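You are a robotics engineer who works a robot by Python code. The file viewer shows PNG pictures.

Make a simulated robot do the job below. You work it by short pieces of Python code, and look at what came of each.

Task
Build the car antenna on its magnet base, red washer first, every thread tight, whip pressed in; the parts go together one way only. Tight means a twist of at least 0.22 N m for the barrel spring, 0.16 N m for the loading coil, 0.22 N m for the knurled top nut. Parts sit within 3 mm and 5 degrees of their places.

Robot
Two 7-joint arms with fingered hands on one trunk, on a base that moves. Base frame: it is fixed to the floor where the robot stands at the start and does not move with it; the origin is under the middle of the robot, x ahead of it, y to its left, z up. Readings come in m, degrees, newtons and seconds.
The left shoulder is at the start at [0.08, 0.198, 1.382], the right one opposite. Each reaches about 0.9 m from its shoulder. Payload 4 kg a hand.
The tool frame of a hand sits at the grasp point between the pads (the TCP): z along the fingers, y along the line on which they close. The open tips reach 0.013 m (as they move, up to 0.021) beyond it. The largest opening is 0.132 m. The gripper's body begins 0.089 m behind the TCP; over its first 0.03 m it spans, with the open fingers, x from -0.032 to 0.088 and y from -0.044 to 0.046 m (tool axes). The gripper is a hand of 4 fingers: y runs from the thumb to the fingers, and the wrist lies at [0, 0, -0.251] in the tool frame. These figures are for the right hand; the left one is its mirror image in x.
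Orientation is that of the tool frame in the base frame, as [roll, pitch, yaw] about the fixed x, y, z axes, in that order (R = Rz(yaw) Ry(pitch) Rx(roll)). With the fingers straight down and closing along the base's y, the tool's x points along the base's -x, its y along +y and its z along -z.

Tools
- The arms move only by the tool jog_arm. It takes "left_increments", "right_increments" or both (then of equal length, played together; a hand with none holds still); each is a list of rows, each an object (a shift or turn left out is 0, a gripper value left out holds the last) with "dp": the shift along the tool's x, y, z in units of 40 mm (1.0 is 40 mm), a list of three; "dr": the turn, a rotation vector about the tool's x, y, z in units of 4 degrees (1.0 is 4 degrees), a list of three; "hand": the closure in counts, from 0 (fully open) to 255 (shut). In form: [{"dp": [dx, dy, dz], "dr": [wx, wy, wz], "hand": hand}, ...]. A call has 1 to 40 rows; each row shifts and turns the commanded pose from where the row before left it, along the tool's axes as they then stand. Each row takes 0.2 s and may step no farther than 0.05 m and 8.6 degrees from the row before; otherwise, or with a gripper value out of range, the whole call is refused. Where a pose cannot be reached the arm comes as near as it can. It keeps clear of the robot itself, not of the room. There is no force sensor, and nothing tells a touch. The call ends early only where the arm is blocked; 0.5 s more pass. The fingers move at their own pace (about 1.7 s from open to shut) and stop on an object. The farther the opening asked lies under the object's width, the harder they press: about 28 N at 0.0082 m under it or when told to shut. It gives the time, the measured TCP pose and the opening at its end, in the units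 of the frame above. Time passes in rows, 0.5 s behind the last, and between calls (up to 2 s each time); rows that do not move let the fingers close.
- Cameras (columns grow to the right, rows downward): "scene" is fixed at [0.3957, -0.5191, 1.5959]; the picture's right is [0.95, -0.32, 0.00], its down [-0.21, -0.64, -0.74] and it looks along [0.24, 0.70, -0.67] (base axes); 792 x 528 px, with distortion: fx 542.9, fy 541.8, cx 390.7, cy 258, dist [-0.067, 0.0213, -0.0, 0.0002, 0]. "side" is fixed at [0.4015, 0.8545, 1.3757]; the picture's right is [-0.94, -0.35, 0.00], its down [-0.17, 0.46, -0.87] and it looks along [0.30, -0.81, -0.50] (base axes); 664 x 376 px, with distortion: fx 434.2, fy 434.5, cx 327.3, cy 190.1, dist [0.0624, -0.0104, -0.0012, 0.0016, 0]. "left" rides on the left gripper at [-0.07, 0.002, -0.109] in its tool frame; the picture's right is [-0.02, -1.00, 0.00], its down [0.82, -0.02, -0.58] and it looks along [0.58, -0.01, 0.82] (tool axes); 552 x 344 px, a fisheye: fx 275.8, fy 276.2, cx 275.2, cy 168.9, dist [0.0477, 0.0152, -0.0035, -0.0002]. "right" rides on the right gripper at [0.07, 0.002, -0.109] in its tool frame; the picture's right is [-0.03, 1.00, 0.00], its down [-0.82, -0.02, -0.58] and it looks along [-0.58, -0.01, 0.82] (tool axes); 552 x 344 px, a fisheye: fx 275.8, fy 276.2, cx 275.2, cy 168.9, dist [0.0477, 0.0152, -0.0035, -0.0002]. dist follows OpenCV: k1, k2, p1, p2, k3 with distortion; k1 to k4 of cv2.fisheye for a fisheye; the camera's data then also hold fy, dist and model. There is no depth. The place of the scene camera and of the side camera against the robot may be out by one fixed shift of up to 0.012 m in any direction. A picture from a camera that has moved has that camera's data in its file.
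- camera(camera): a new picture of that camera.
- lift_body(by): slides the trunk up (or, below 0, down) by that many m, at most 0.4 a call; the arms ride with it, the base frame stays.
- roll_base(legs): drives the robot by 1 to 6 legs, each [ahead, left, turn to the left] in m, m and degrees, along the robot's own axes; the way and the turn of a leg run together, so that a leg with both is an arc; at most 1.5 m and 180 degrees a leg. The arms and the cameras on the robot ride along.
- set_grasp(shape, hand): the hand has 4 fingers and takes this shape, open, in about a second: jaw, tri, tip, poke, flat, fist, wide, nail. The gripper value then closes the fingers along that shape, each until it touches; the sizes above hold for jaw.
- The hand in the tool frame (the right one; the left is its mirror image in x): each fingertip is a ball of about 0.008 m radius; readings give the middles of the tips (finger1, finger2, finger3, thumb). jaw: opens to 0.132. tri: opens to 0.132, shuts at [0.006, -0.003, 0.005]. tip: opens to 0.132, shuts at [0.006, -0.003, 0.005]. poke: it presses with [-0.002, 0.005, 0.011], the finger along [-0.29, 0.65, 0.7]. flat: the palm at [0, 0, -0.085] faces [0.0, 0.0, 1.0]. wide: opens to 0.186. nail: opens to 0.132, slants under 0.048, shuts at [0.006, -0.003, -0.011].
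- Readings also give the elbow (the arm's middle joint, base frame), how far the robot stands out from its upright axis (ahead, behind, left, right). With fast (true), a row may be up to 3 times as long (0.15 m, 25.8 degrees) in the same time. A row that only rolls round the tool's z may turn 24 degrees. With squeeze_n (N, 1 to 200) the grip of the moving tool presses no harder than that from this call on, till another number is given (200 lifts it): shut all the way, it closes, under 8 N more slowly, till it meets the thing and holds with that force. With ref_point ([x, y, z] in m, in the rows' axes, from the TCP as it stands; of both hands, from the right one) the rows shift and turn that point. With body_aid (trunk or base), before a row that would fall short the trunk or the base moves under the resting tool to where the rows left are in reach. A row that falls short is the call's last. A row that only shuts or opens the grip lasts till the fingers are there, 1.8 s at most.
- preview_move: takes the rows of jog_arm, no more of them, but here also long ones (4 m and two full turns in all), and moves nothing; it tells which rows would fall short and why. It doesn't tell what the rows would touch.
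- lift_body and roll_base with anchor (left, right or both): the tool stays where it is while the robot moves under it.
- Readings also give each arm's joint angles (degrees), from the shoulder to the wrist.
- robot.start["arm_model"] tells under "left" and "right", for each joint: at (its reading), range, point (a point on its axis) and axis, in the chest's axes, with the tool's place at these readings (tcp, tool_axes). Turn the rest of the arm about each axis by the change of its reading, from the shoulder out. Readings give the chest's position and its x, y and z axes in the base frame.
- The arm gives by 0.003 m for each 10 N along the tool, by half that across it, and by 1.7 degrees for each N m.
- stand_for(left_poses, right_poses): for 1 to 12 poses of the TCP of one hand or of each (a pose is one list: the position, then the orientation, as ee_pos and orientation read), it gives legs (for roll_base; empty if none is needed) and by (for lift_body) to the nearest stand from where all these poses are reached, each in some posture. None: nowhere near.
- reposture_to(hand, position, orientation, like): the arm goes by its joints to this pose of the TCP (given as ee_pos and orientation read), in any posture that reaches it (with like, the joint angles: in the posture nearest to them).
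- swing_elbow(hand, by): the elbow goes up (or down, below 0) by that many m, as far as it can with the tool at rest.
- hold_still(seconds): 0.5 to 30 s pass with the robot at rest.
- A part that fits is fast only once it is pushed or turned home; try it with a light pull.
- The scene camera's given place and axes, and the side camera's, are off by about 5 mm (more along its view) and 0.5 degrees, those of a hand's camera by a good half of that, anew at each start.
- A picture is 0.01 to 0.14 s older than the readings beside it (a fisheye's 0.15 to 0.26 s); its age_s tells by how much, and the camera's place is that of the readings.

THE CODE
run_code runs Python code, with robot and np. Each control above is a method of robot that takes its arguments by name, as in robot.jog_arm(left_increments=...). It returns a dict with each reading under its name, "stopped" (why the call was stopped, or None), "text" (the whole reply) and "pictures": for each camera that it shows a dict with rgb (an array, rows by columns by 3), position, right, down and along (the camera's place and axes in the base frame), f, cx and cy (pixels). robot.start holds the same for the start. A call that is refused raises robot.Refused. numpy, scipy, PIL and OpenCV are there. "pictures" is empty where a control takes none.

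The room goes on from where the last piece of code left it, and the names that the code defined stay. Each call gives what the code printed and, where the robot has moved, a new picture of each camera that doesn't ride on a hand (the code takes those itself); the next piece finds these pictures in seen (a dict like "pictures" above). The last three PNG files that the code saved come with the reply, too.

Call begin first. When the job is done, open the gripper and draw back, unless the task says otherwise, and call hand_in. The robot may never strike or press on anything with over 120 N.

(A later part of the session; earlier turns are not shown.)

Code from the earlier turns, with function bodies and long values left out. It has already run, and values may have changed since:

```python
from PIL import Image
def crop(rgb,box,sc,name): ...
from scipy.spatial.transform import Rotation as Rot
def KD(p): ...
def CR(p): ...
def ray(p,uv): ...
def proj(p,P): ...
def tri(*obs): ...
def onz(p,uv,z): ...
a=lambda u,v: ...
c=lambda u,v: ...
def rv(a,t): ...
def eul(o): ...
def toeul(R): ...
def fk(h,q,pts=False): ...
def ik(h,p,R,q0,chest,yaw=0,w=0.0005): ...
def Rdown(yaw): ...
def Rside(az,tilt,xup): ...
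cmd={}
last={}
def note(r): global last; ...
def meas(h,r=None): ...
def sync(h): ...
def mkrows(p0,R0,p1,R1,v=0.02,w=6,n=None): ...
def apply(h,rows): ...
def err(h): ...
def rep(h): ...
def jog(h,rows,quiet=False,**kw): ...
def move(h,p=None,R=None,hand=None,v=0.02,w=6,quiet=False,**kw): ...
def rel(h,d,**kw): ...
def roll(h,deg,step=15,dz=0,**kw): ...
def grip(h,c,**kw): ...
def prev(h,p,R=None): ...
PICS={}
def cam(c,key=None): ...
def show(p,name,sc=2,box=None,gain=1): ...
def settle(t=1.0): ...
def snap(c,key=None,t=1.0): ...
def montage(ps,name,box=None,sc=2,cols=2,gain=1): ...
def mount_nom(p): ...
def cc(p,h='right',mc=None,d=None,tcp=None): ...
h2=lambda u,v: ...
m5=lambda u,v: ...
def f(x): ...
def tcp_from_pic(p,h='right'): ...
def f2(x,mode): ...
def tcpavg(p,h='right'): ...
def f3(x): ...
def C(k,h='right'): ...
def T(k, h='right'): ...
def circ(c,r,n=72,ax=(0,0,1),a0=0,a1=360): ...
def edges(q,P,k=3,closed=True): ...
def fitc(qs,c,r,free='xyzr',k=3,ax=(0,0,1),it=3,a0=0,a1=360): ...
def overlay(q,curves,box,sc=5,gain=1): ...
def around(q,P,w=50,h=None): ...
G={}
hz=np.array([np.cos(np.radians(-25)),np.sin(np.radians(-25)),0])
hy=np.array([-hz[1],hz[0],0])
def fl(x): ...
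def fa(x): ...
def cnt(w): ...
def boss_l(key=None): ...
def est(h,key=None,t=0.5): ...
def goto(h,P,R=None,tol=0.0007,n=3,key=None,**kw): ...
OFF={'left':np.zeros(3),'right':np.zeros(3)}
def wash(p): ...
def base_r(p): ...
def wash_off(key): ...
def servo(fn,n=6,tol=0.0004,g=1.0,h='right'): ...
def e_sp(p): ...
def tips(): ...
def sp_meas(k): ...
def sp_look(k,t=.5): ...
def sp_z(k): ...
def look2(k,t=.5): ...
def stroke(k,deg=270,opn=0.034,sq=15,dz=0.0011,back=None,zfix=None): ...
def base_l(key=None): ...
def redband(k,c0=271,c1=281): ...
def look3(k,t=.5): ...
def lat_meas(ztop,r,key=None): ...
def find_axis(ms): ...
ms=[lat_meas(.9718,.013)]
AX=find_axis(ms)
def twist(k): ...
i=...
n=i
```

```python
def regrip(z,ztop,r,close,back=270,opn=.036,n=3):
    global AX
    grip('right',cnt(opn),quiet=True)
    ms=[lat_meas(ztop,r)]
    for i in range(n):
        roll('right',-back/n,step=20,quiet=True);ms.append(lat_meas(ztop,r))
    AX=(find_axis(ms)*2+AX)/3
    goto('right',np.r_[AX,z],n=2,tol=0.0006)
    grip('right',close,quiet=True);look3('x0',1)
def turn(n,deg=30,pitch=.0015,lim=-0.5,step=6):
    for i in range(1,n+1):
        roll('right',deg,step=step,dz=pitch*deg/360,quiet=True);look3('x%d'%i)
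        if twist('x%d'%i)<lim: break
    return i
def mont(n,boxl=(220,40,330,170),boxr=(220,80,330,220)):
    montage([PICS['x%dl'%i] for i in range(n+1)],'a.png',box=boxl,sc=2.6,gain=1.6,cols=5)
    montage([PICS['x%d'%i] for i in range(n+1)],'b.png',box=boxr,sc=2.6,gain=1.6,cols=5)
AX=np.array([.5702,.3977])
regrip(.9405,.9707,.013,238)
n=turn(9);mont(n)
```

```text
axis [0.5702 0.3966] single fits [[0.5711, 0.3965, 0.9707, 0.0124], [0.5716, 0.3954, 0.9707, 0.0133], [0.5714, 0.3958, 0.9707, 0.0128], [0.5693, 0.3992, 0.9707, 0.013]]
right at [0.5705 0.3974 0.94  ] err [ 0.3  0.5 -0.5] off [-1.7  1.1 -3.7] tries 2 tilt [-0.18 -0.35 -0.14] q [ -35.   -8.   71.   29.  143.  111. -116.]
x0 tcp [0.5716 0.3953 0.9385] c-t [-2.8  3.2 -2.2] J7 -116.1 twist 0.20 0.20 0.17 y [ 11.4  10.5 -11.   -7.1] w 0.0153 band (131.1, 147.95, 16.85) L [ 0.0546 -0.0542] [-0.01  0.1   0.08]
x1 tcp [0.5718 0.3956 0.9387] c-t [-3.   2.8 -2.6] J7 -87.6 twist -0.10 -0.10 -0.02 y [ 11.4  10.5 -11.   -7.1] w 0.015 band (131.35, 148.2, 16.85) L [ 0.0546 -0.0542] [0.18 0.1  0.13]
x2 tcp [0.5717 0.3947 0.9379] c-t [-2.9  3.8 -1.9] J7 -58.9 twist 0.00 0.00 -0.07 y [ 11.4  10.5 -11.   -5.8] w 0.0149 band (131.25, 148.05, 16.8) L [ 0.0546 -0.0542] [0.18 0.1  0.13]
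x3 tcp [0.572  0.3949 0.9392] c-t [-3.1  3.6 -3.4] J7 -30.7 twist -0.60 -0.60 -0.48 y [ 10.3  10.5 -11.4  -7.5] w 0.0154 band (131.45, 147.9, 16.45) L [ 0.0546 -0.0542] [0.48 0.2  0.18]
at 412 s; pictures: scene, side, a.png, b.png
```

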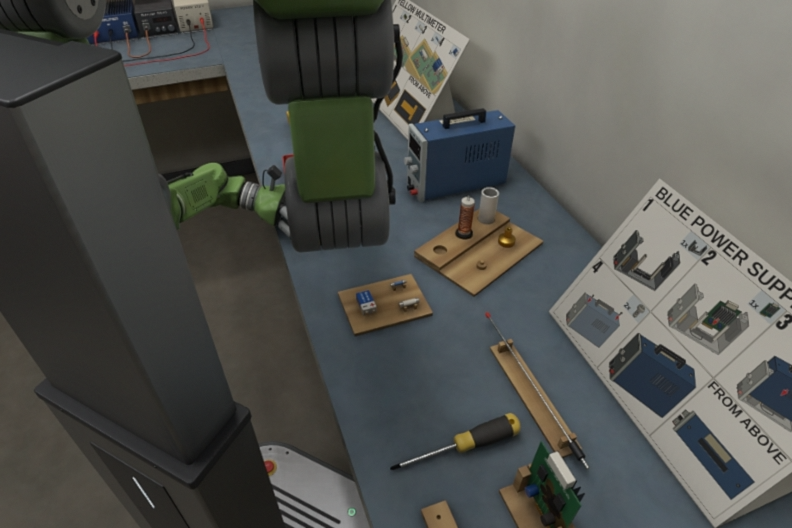

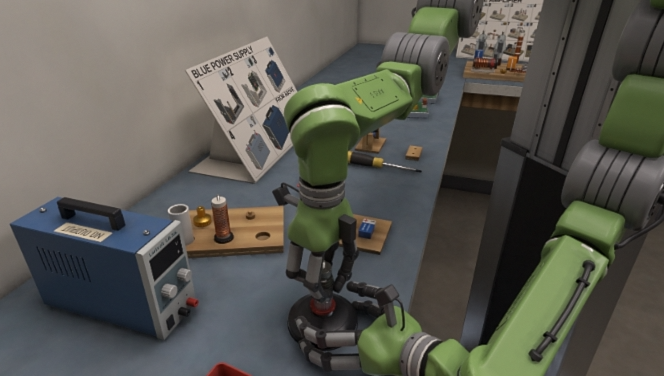

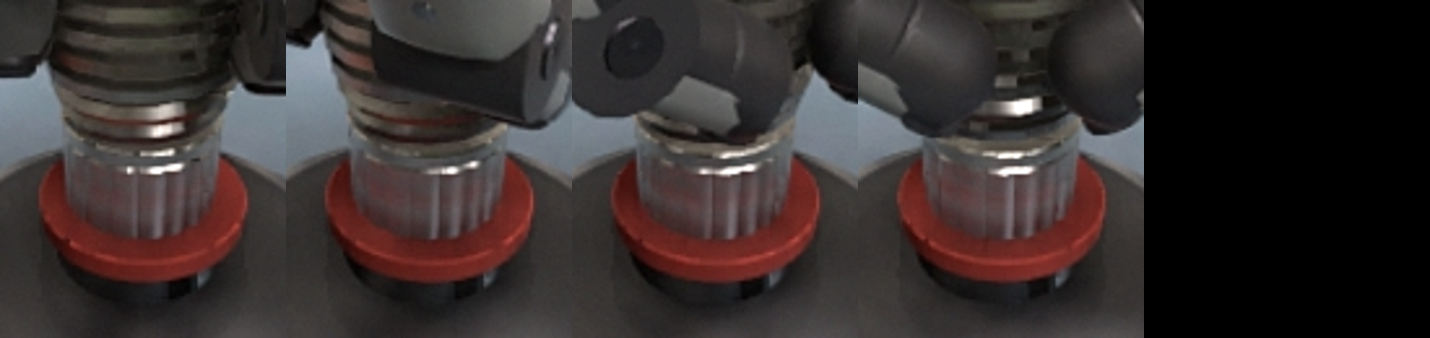

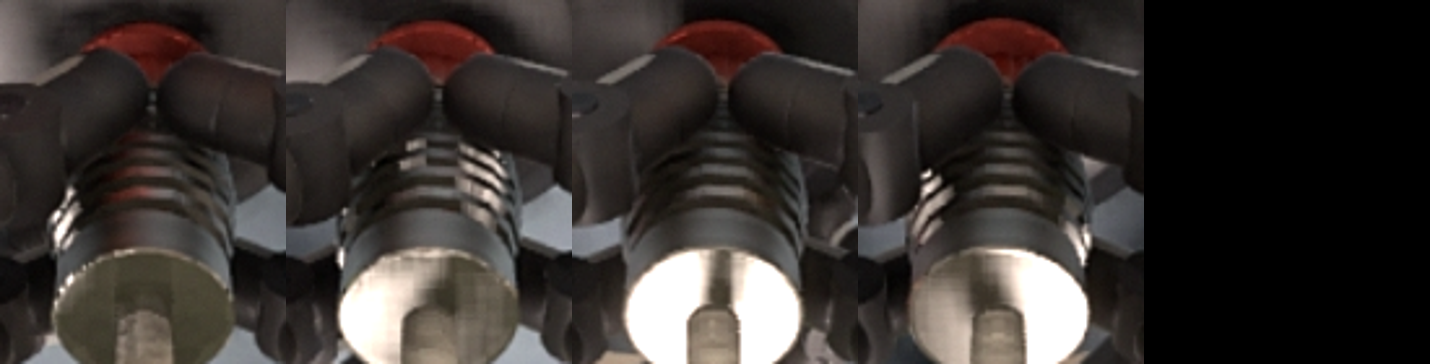

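```python
for i in range(4,7):
    roll('right',2.5,step=2.5,quiet=True);look3('x%d'%i)
    if twist('x%d'%i)<-0.85: break
mont(i)
```

```text
x4 tcp [0.5707 0.3952 0.9383] c-t [-1.9  3.3 -2.5] J7 -28.2 twist -0.60 -0.50 -0.50 y [ 10.3  10.5 -11.4  -7.2] w 0.0138 band (131.55, 148.2, 16.65) L [ 0.0546 -0.0542] [0.29 0.1  0.08]
x5 tcp [0.5704 0.3956 0.941 ] c-t [-1.6  2.9 -5.1] J7 -25.6 twist -0.40 -0.20 -0.34 y [ 10.3  11.4 -10.8  -7.1] w 0.0117 band (131.6, 148.35, 16.75) L [ 0.0546 -0.0542] [0.3  0.2  0.03]
x6 tcp [0.5711 0.3956 0.9405] c-t [-2.2  2.9 -4.6] J7 -23.1 twist -0.40 -0.40 -0.32 y [ 10.7  11.4 -10.8  -7.8] w 0.0118 band (131.65, 148.3, 16.65) L [ 0.0546 -0.0542] [0.29 0.1  0.08]
at 415 s; pictures: scene, side, a.png, b.png
```

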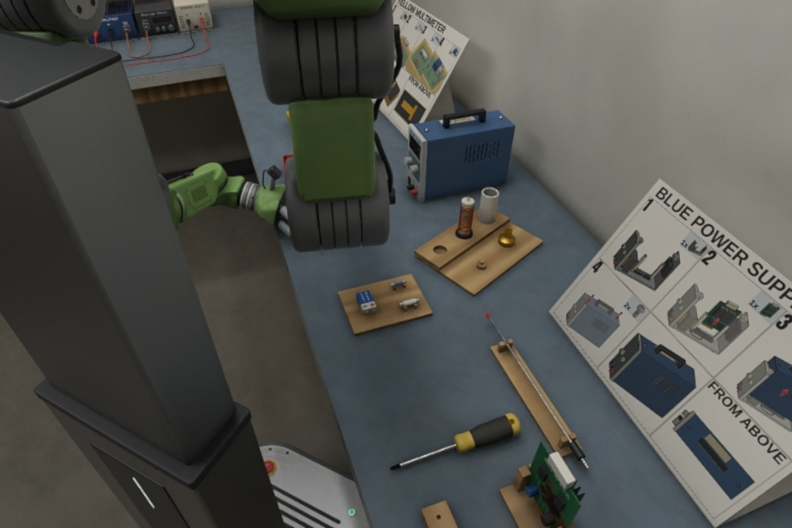

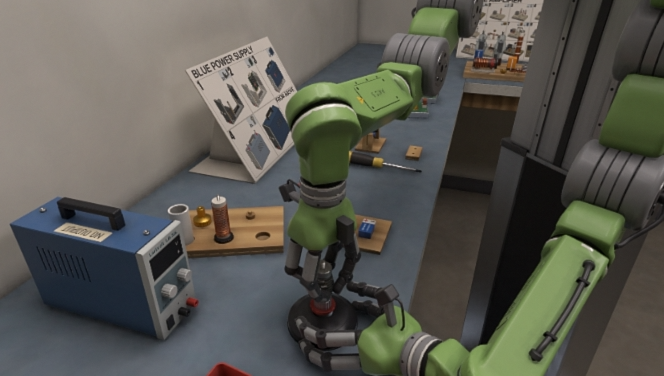

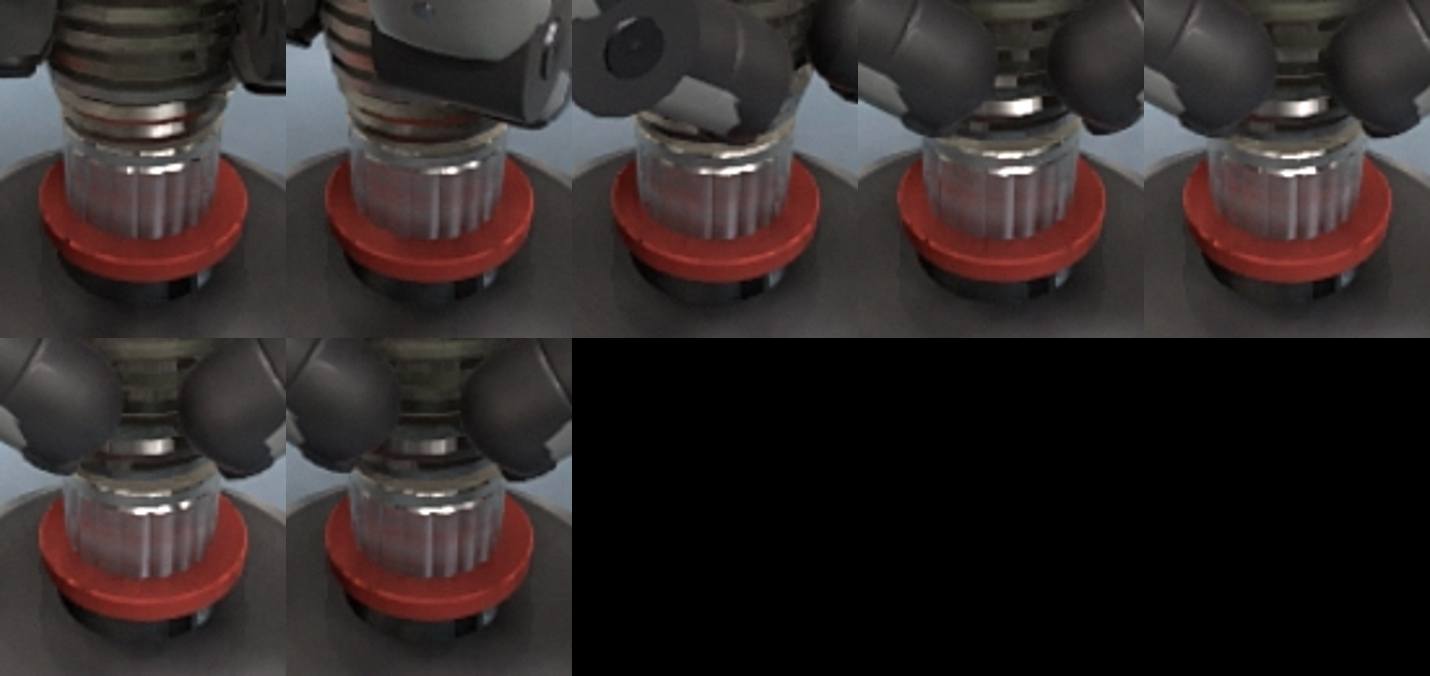

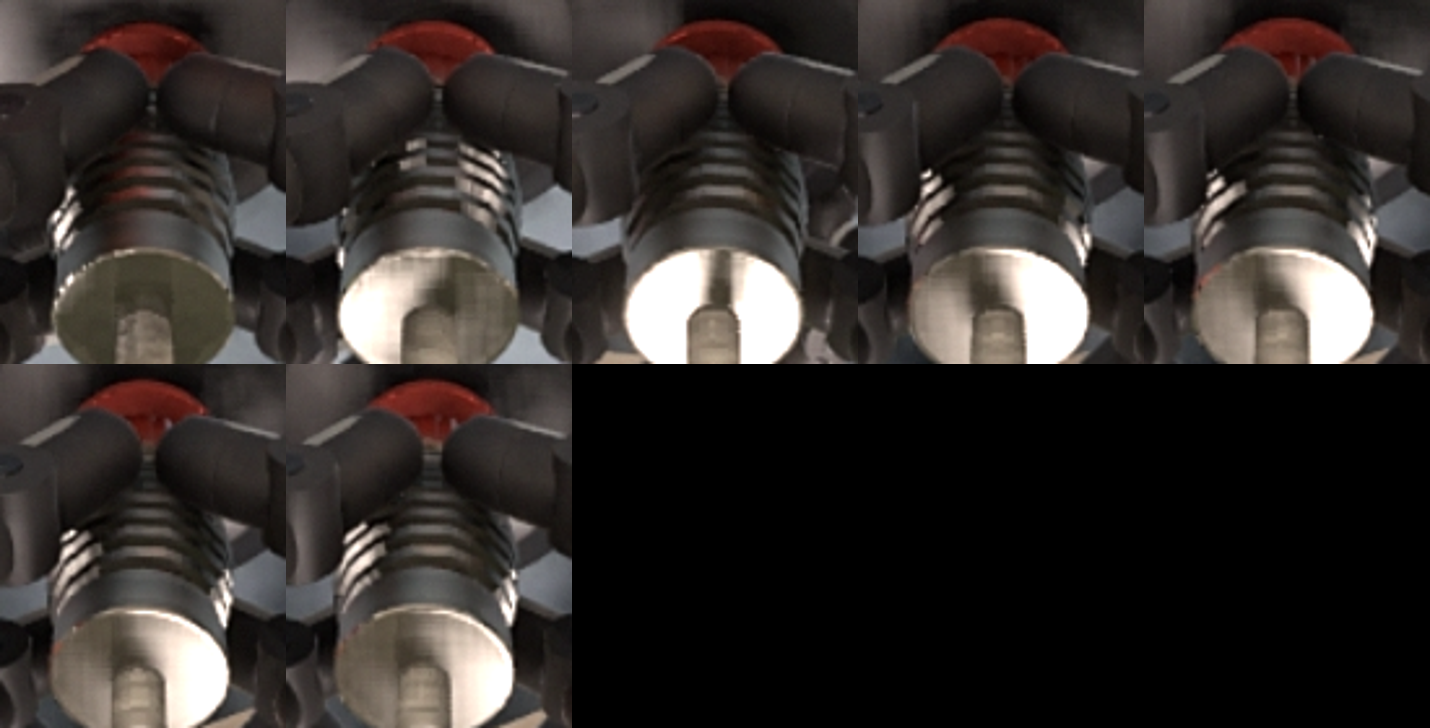

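```python
regrip(.9435,.970,.013,243,back=90,n=1)
for i in range(1,9):
    roll('right',2,step=2,quiet=True);look3('x%d'%i,.5)
    if twist('x%d'%i)<-0.85: break
mont(i)
```

```text
axis [0.5723 0.3952] single fits [[0.5709, 0.396, 0.97, 0.0131], [0.5719, 0.3944, 0.97, 0.0131]]
right at [0.5724 0.3961 0.9425] err [ 0.8  0.3 -1. ] off [-1.4  1.3 -3.3] tries 2 tilt [-0.11 -0.33  0.07] q [ -35.   -8.   70.   31.  143.  113. -110.]
x0 tcp [0.5727 0.395  0.9409] c-t [-1.7  2.4 -1.7] J7 -109.9 twist -0.10 -0.10 -0.07 y [  8.8  11.2 -12.   -5.5] w 0.0124 band (130.75, 147.2, 16.45) L [ 0.0546 -0.0542] [0.09 0.1  0.1 ]
x1 tcp [0.5728 0.3952 0.9413] c-t [-1.8  2.2 -2.1] J7 -108.1 twist -0.50 -0.30 -0.43 y [  8.8  11.2 -12.   -5.5] w 0.0124 band (130.4, 146.95, 16.55) L [ 0.0546 -0.0542] [0.27 0.1  0.23]
x2 tcp [0.5727 0.3948 0.9414] c-t [-1.7  2.6 -2.2] J7 -106.5 twist -0.40 -0.40 -0.56 y [  8.8  11.2 -12.   -5.5] w 0.0124 band (130.15, 146.5, 16.35) L [ 0.0546 -0.0542] [0.27 0.1  0.21]
x3 tcp [0.5726 0.3949 0.9412] c-t [-1.6  2.5 -2. ] J7 -104.4 twist -0.50 -0.50 -0.51 y [  8.8  11.2 -12.   -5.5] w 0.0124 band (130.25, 146.6, 16.35) L [ 0.0546 -0.0542] [0.27 0.1  0.21]
x4 tcp [0.5726 0.3953 0.9415] c-t [-1.6  2.1 -2.3] J7 -102.5 twist -0.40 -0.20 -0.35 y [  8.8  11.2 -12.   -5.5] w 0.0124 band (130.0, 146.2, 16.2) L [ 0.0546 -0.0542] [0.27 0.1  0.21]
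x5 tcp [0.573  0.3951 0.9416] c-t [-2.   2.3 -2.4] J7 -100.9 twist -0.60 -0.60 -0.53 y [  8.8  11.2 -12.   -5.5] w 0.0124 band (129.7, 146.0, 16.3) L [ 0.0546 -0.0542] [0.38 0.1  0.18]
x6 tcp [0.5731 0.3942 0.9414] c-t [-2.   3.1 -2.2] J7 -99.1 twist -0.70 -0.60 -0.65 y [  8.8  11.2 -12.   -5.5] w 0.0124 band (129.5, 145.95, 16.45) L [ 0.0546 -0.0542] [0.47 0.2  0.24]
x7 tcp [0.5729 0.3945 0.9414] c-t [-1.9  2.8 -2.2] J7 -97.1 twist -0.60 -0.50 -0.40 y [  8.8  11.2 -12.   -5.5] w 0.0124 band (129.55, 145.95, 16.4) L [ 0.0546 -0.0542] [0.47 0.2  0.24]
x8 tcp [0.5733 0.3941 0.941 ] c-t [-2.2  3.3 -1.8] J7 -95.1 twist -0.50 -0.50 -0.56 y [  8.8  11.2 -12.   -5.5] w 0.0124 band (129.6, 146.0, 16.4) L [ 0.0546 -0.0542] [0.47 0.2  0.24]
at 433 s; pictures: scene, side, a.png, b.png
```

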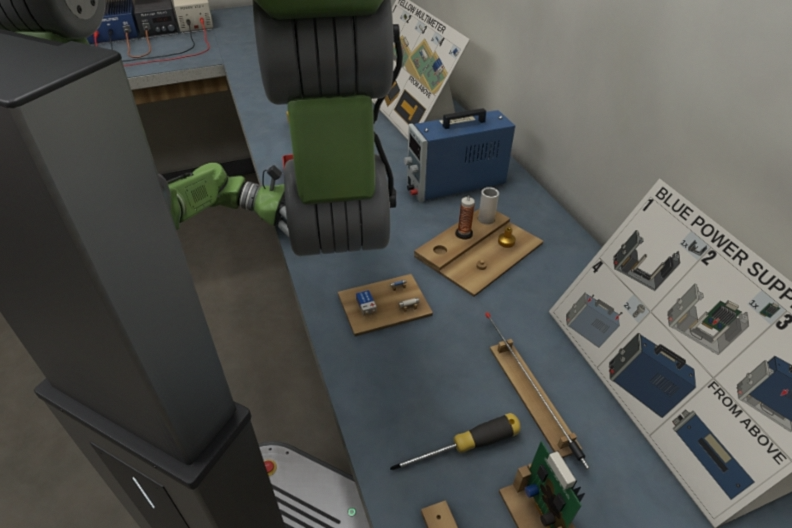

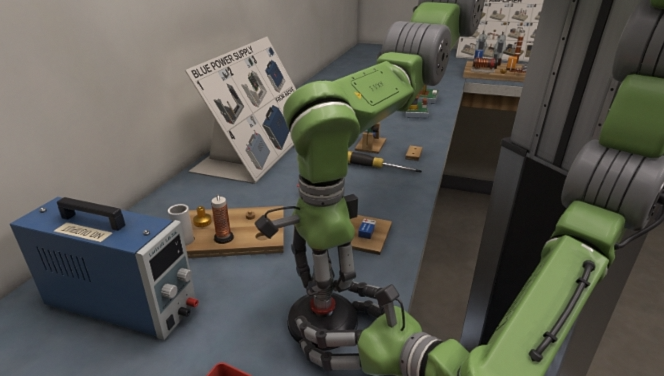

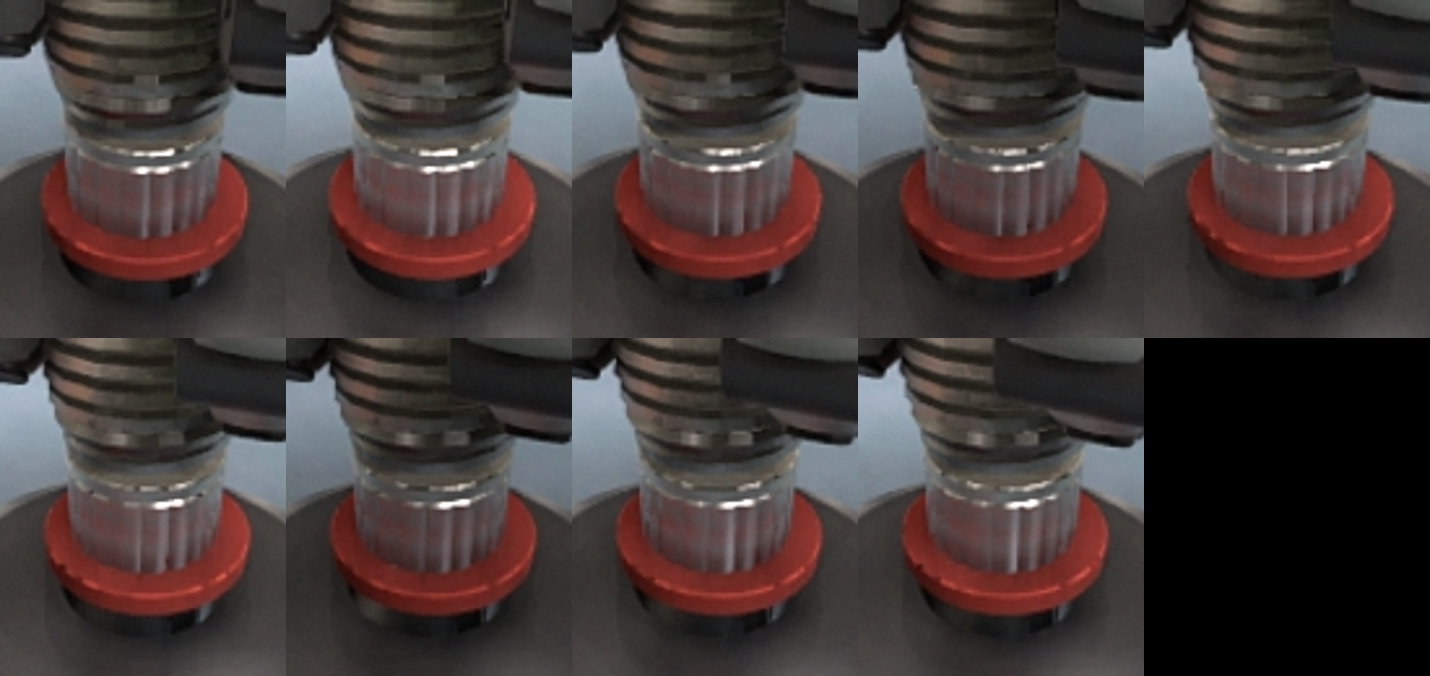

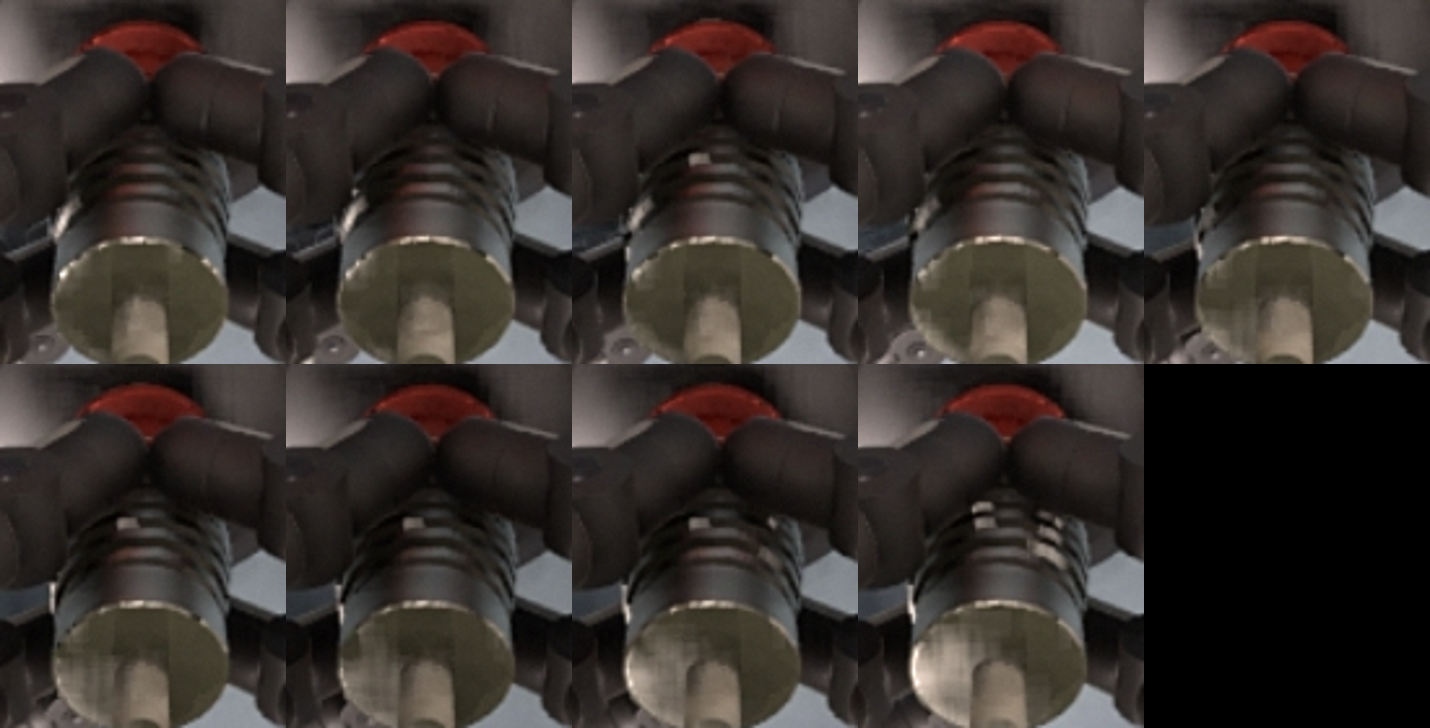

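```python
roll('right',-0.6,quiet=True)
grip('right',cnt(.036),quiet=True)
ms=[lat_meas(.970,.013)]
roll('right',-20,step=20,quiet=True);ms.append(lat_meas(.970,.013))
roll('right',80,step=20,quiet=True);ms.append(lat_meas(.970,.013))
AX=find_axis(ms)
grip('left',cnt(.125),quiet=True,squeeze_n=200)
b=base_l();print(b)
move('left',np.r_[AX,0.888]-0.000*hz,v=0.005)
p=snap('left','l12');t,R=tcpavg(p,'left');b=base_l();print(b,'base ahead of lower tips',(b[0][:3]-(t+R@[.018,0,.005]))@hz,'lat',(b[0][:3]-t)@hy);show(p,'a.png')
```

```text
axis [0.5731 0.3937] single fits [[0.5726, 0.3934, 0.97, 0.0131], [0.5731, 0.3937, 0.97, 0.0131], [0.5732, 0.3936, 0.97, 0.0127]]
(array([0.5752, 0.3932, 0.8715, 0.0538]), 0.23, 62)
left pos [0.5721 0.3921 0.8892] ori [179.7, 75.1, 154.6] err mm [-1.  -1.6  1.2] deg [ 0.09 -0.1   0.1 ] w 0.1252 q [ 17. -10.  17.  60. 107. -98.   8.] t 442.0
(array([0.5764, 0.3927, 0.8715, 0.0538]), 0.24, 67) base ahead of lower tips 0.0037132845605393253 lat 0.0027484883531626097
at 443 s; pictures: scene, side, a.png
```

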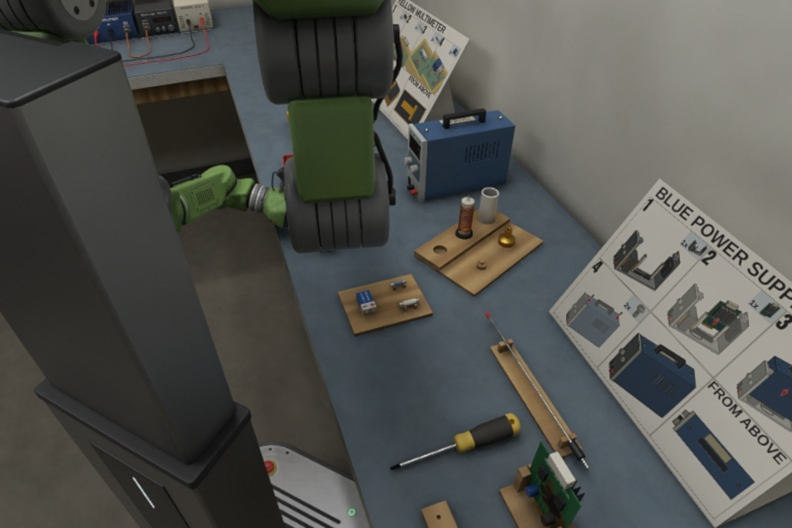

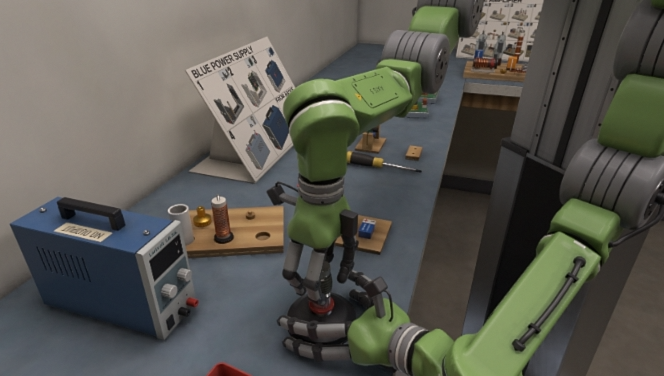

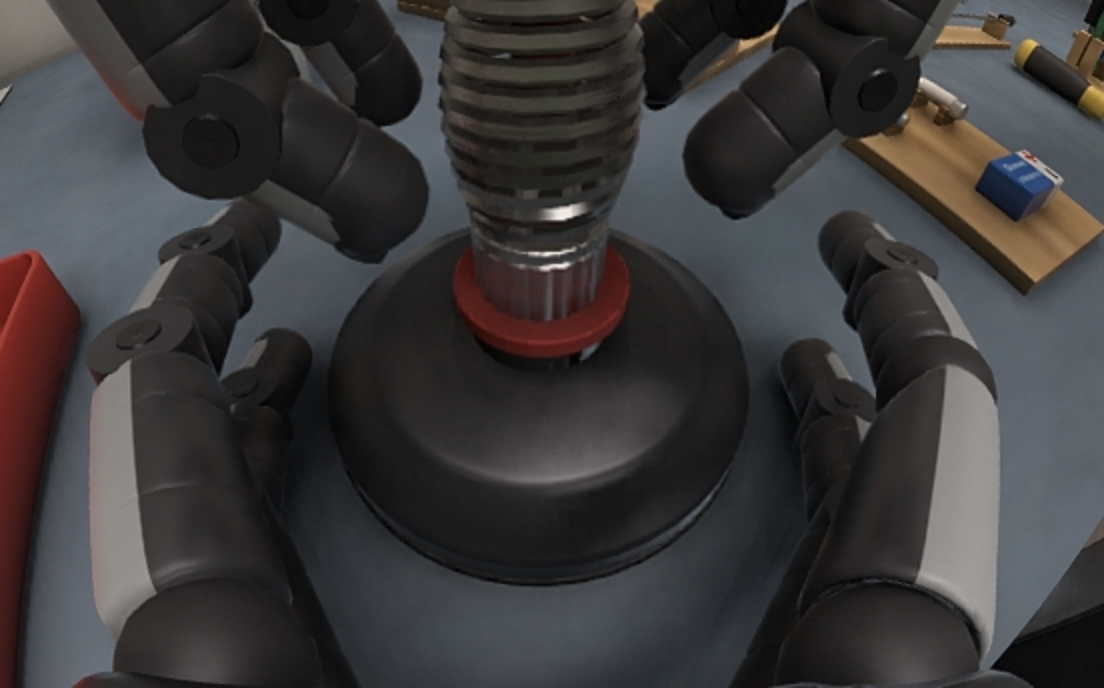

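```python
rel('left',0.002*hz+0.0022*hy+np.array([0,0,-0.001]),v=0.002,quiet=True)
grip('left',cnt(.111),quiet=True);grip('left',cnt(.090),quiet=True);settle(1.5);print(last['left_fingertips'],last['left_width']);rep('left')
ms=[lat_meas(.970,.013)];print(ms[0][2]);AX=(AX+ms[0][2][:2])/2
goto('right',np.r_[AX,.943],n=2,tol=0.0006)
grip('right',240,quiet=True);look3('x0',1)
for i in range(1,9):
    roll('right',2,step=2,quiet=True);look3('x%d'%i,.5)
    if twist('x%d'%i)<-0.8: break
mont(i,(215,60,325,190))
```

```text
[[-0.0185, 0.0529, 0.0055], [0.0174, 0.0575, 0.0046], [0.0177, -0.0581, 0.0045], [-0.0183, -0.0532, 0.0049]] 0.0944
left pos [0.5744 0.3927 0.8879] ori [179.8, 75.2, 154.6] err mm [-1.4 -2.2  0.9] deg [ 0.19 -0.2   0.1 ] w 0.0944 q [ 16.  -9.  17.  60. 107. -97.   8.] t 448.6
[0.5734 0.3924 0.97   0.0129]
right at [0.5736 0.3925 0.9427] err [ 0.4 -0.6 -0.3] off [-1.5  1.9 -3.8] tries 1 tilt [-0.22 -0.01  0.26] q [-34.  -7.  62.  41. 140. 118. -38.]
x0 tcp [0.5734 0.3927 0.9425] c-t [-1.3  1.7 -3.6] J7 -37.9 twist -0.30 -0.30 -0.24 y [ 10.7  10.7 -12.2 -11.9] w 0.0116 band (145.7, 168.95, 23.25) L [ 0.0575 -0.0581] [ 0.09 -0.1   0.08]
x1 tcp [0.5739 0.3923 0.9429] c-t [-1.7  2.1 -4. ] J7 -35.7 twist -0.10 -0.10 -0.09 y [ 10.7  10.7 -12.2 -12.6] w 0.0116 band (161.7, 168.95, 7.25) L [ 0.0575 -0.0581] [ 0.09 -0.1   0.08]
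x2 tcp [0.5737 0.392  0.9428] c-t [-1.6  2.4 -3.9] J7 -34.3 twist -0.60 -0.60 -0.45 y [ 10.7  10.7 -12.2 -12. ] w 0.0116 band (161.55, 168.95, 7.4) L [ 0.0575 -0.0581] [ 0.19 -0.1   0.1 ]
x3 tcp [0.5739 0.3925 0.942 ] c-t [-1.7  1.8 -3.1] J7 -32.4 twist -0.40 -0.40 -0.30 y [ 10.7  10.7 -12.2 -12. ] w 0.0116 band (161.8, 168.95, 7.15) L [ 0.0577 -0.0582] [ 0.48 -0.1   0.15]
x4 tcp [0.5736 0.3924 0.9424] c-t [-1.5  2.  -3.5] J7 -30.6 twist -0.60 -0.60 -0.62 y [ 10.7  10.7 -11.1 -12. ] w 0.0113 band (161.95, 168.95, 7.0) L [ 0.0577 -0.0582] [ 0.48 -0.1   0.15]
x5 tcp [0.574  0.3925 0.9429] c-t [-1.8  1.9 -4. ] J7 -28.7 twist -0.40 -0.50 -0.45 y [ 10.7  10.7 -11.1 -13.3] w 0.0116 band (161.7, 168.95, 7.25) L [ 0.0577 -0.0582] [ 0.58 -0.1   0.18]
x6 tcp [0.5737 0.3922 0.9423] c-t [-1.6  2.1 -3.4] J7 -26.8 twist -0.80 -0.80 -0.90 y [  9.9  10.7 -11.1 -12.9] w 0.0119 band (161.7, 168.95, 7.25) L [ 0.0577 -0.0582] [ 0.58 -0.1   0.18]
at 462 s; pictures: scene, side, a.png, b.png
```

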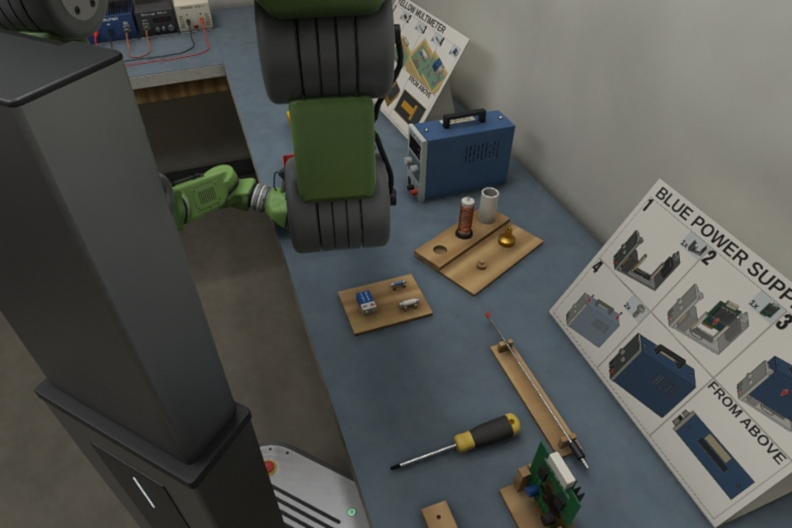

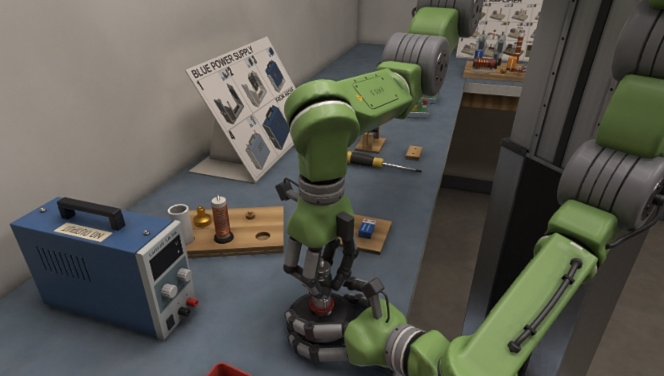

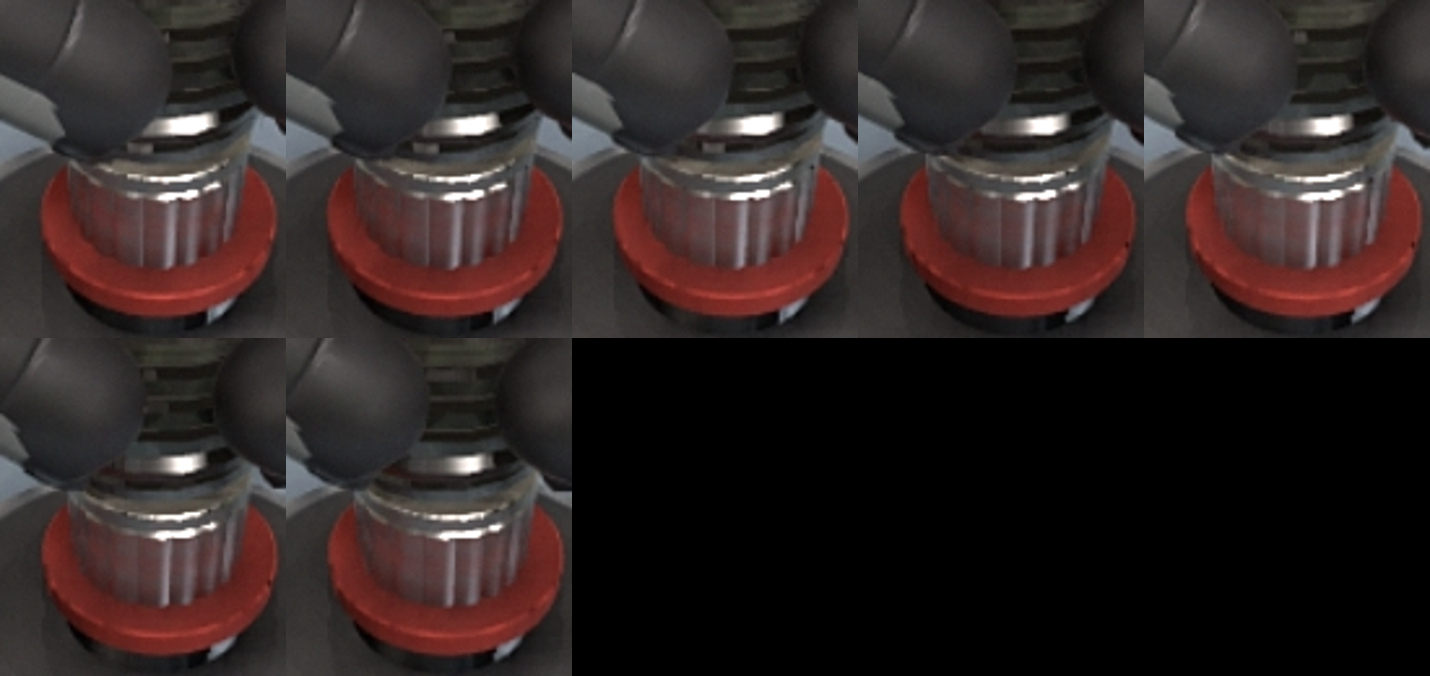

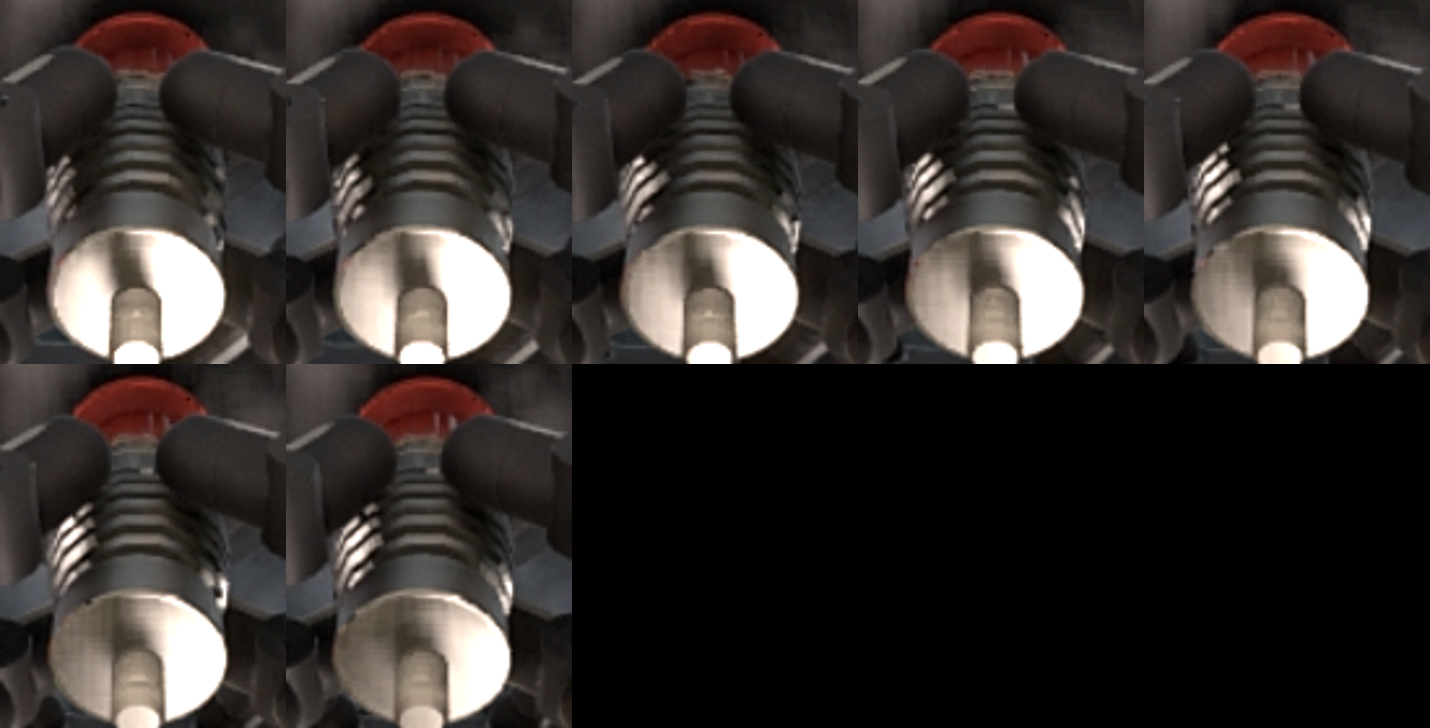

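```python
roll('right',-0.8,quiet=True)
grip('right',cnt(.04),quiet=True)
rel('right',[0,0,0.07],v=0.01,quiet=True)
grip('left',0,quiet=True)
move('left',np.r_[AX,0.90]-0.03*hz,v=0.008,quiet=True)
move('left',np.r_[AX,0.975]-0.07*hz,v=0.012)
ms=[lat_meas(.970,.013,'v2')]
for i in range(2):
    roll('right',75,step=20,quiet=True);ms.append(lat_meas(.970,.013,'v%d'%(3+i)))
AX=find_axis(ms)
ST=fitc([C(k) for k in['v2','v3','v4']],np.r_[AX,.970],.013,'xyzr');print(ST)
pl=cam('left','v4l');show(pl,'a.png')
CO=G['cotop'][0]
move('right',[0.70,0.33,1.035],Rdown(205),quiet=True)
p=goto('right',[CO[0],CO[1],1.0],key='c1',tol=0.001,n=1)
x=fitc([C(k) for k in['c1','r1','r2','r3']],CO[:3],CO[3],'xyzr',k=3);print(x);CO=x[0]
Image.fromarray(overlay(C(p),[circ(CO[:3],CO[3],36),circ(np.r_[CO[:2],.88],.019,36)],(160,30,400,260),4,1.3)).save('b.png')
```

```text
left pos [0.5096 0.4221 0.9738] ori [179.6, 75.0, 154.7] err mm [-0.2 -0.5 -1.2] deg [-0.11 -0.    0.08] w 0.1308 q [  30.  -21.   30.   75.  115. -121.   32.] t 473.0
axis [0.5738 0.3942] single fits [[0.5746, 0.3935, 0.97, 0.0131], [0.5738, 0.3931, 0.97, 0.0128], [0.5743, 0.3946, 0.97, 0.0133]]
(array([0.5739, 0.3937, 0.969 , 0.013 ]), 0.28, 198)
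right at [0.8228 0.2748 0.998 ] err [ 0.2 -0.6 -2. ] off [-1.   1.  -6.3] tries 1 tilt [-0.27 -0.04 -0.08] q [  1.   0.  53.  54. 128. 137.  57.]
(array([0.8226, 0.2756, 0.9637, 0.0125]), 0.25, 278)
at 484 s; pictures: scene, side, a.png, b.png
```

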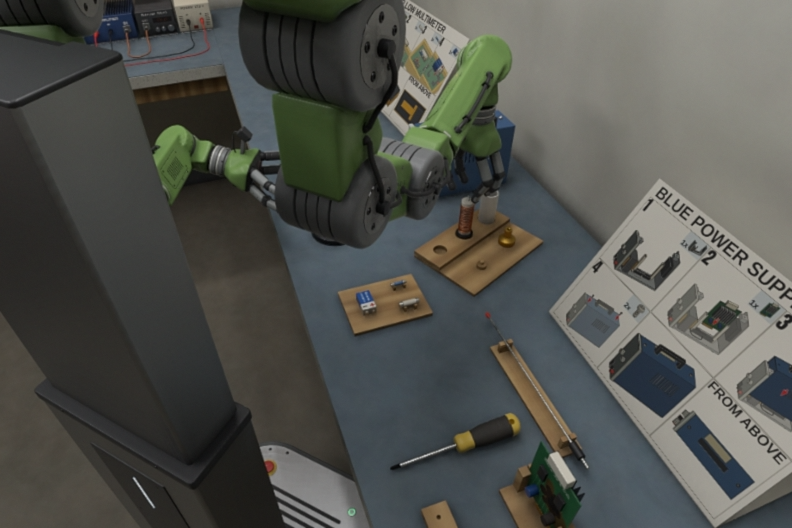

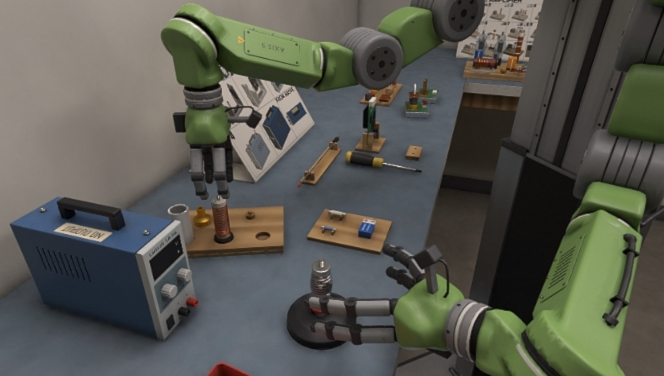

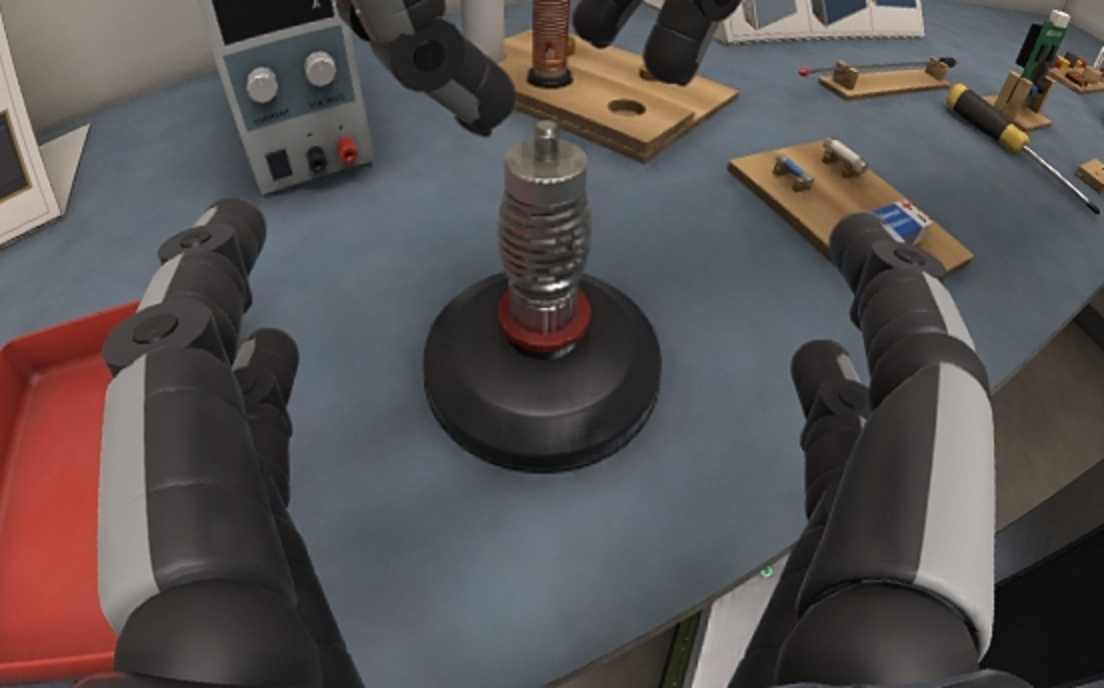

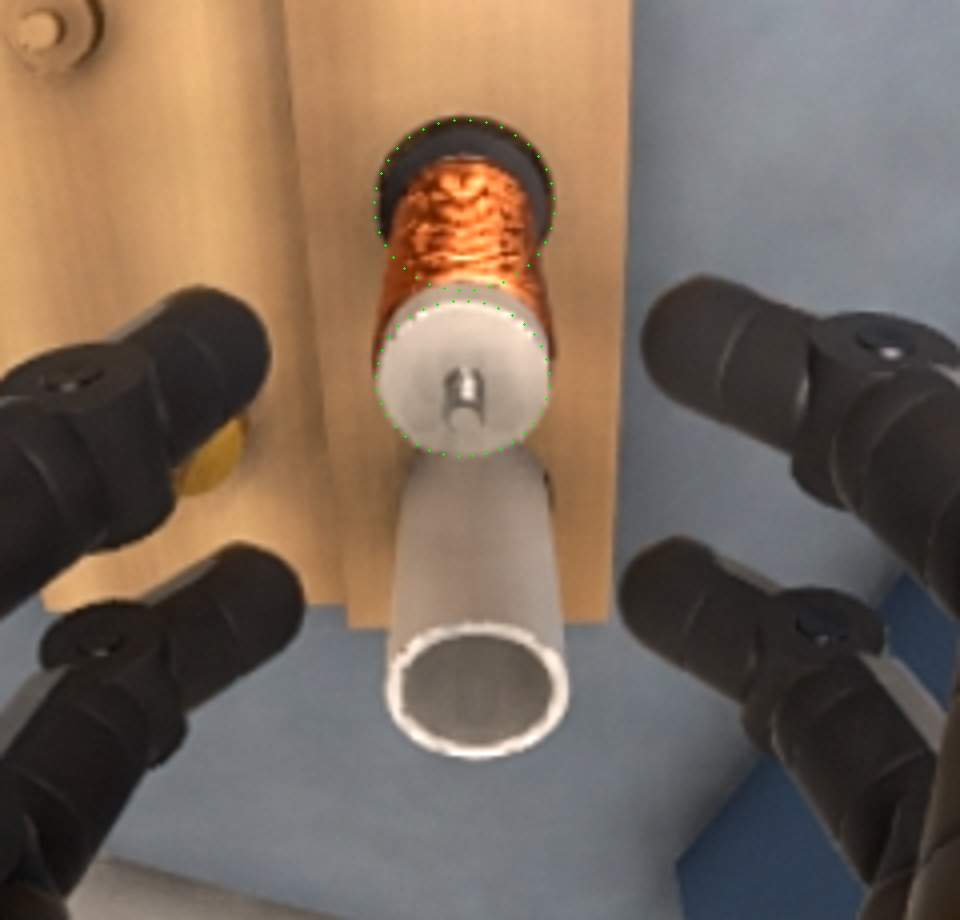

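```python
def center_on(c,r,z,n=5,tol=0.0005,key='sv'):
    # world circle centre c (known height), hand to its axis at height z
    for i in range(n+1):
        p=snap('right',key,.5);t,R=tcpavg(p)
        x=fitc([C(p)],c,r,'xy',k=5)[0];e1=x[:2]-t[:2];e2=np.array(c[:2])-t[:2]
        ey=R[:2,1]@e1;ex=(R[:2,0]@e1+R[:2,0]@e2)/2
        print('  tool ex cam %.2f map %.2f, ey cam %.2f map %.2f, z %.4f'%(R[:2,0]@e1*1e3,R[:2,0]@e2*1e3,ey*1e3,R[:2,1]@e2*1e3,t[2]))
        if (np.hypot(ex,ey)<tol and abs(z-t[2])<.0012) or i==n: break
        rel('right',np.r_[(R[:2,0]*ex+R[:2,1]*ey)*.7,(z-t[2])*.7],quiet=True)
    OFF['right']=cmd['right'][0]-t
    return p,x
p=goto('right',[CO[0],CO[1],0.918],v=0.01,n=0)
p,x=center_on(CO[:3],.0125,.918)
Image.fromarray(overlay(C(p),[circ(x[:3],x[3],36)],(160,60,400,290),4,1.3)).save('a.png')
```

```text
right at [0.822  0.2754 0.917 ] err [-0.6 -0.2 -1. ] off [-0.4  1.2 -5.4] tries 0 tilt [-0.28 -0.06 -0.09] q [  1.   4.  39.  55. 138. 122.  67.]
  tool ex cam -0.56 map -0.65, ey cam -0.02 map -0.06, z 0.9171
  tool ex cam -0.56 map -0.65, ey cam -0.04 map -0.06, z 0.9171
  tool ex cam 0.68 map 0.53, ey cam -0.04 map -0.58, z 0.9179
  tool ex cam 0.72 map 0.53, ey cam -0.06 map -0.57, z 0.9179
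  tool ex cam 0.70 map 0.52, ey cam -0.06 map -0.57, z 0.9179
  tool ex cam -0.59 map -0.99, ey cam 0.39 map 0.27, z 0.9189
at 492 s; pictures: scene, side, a.png
```

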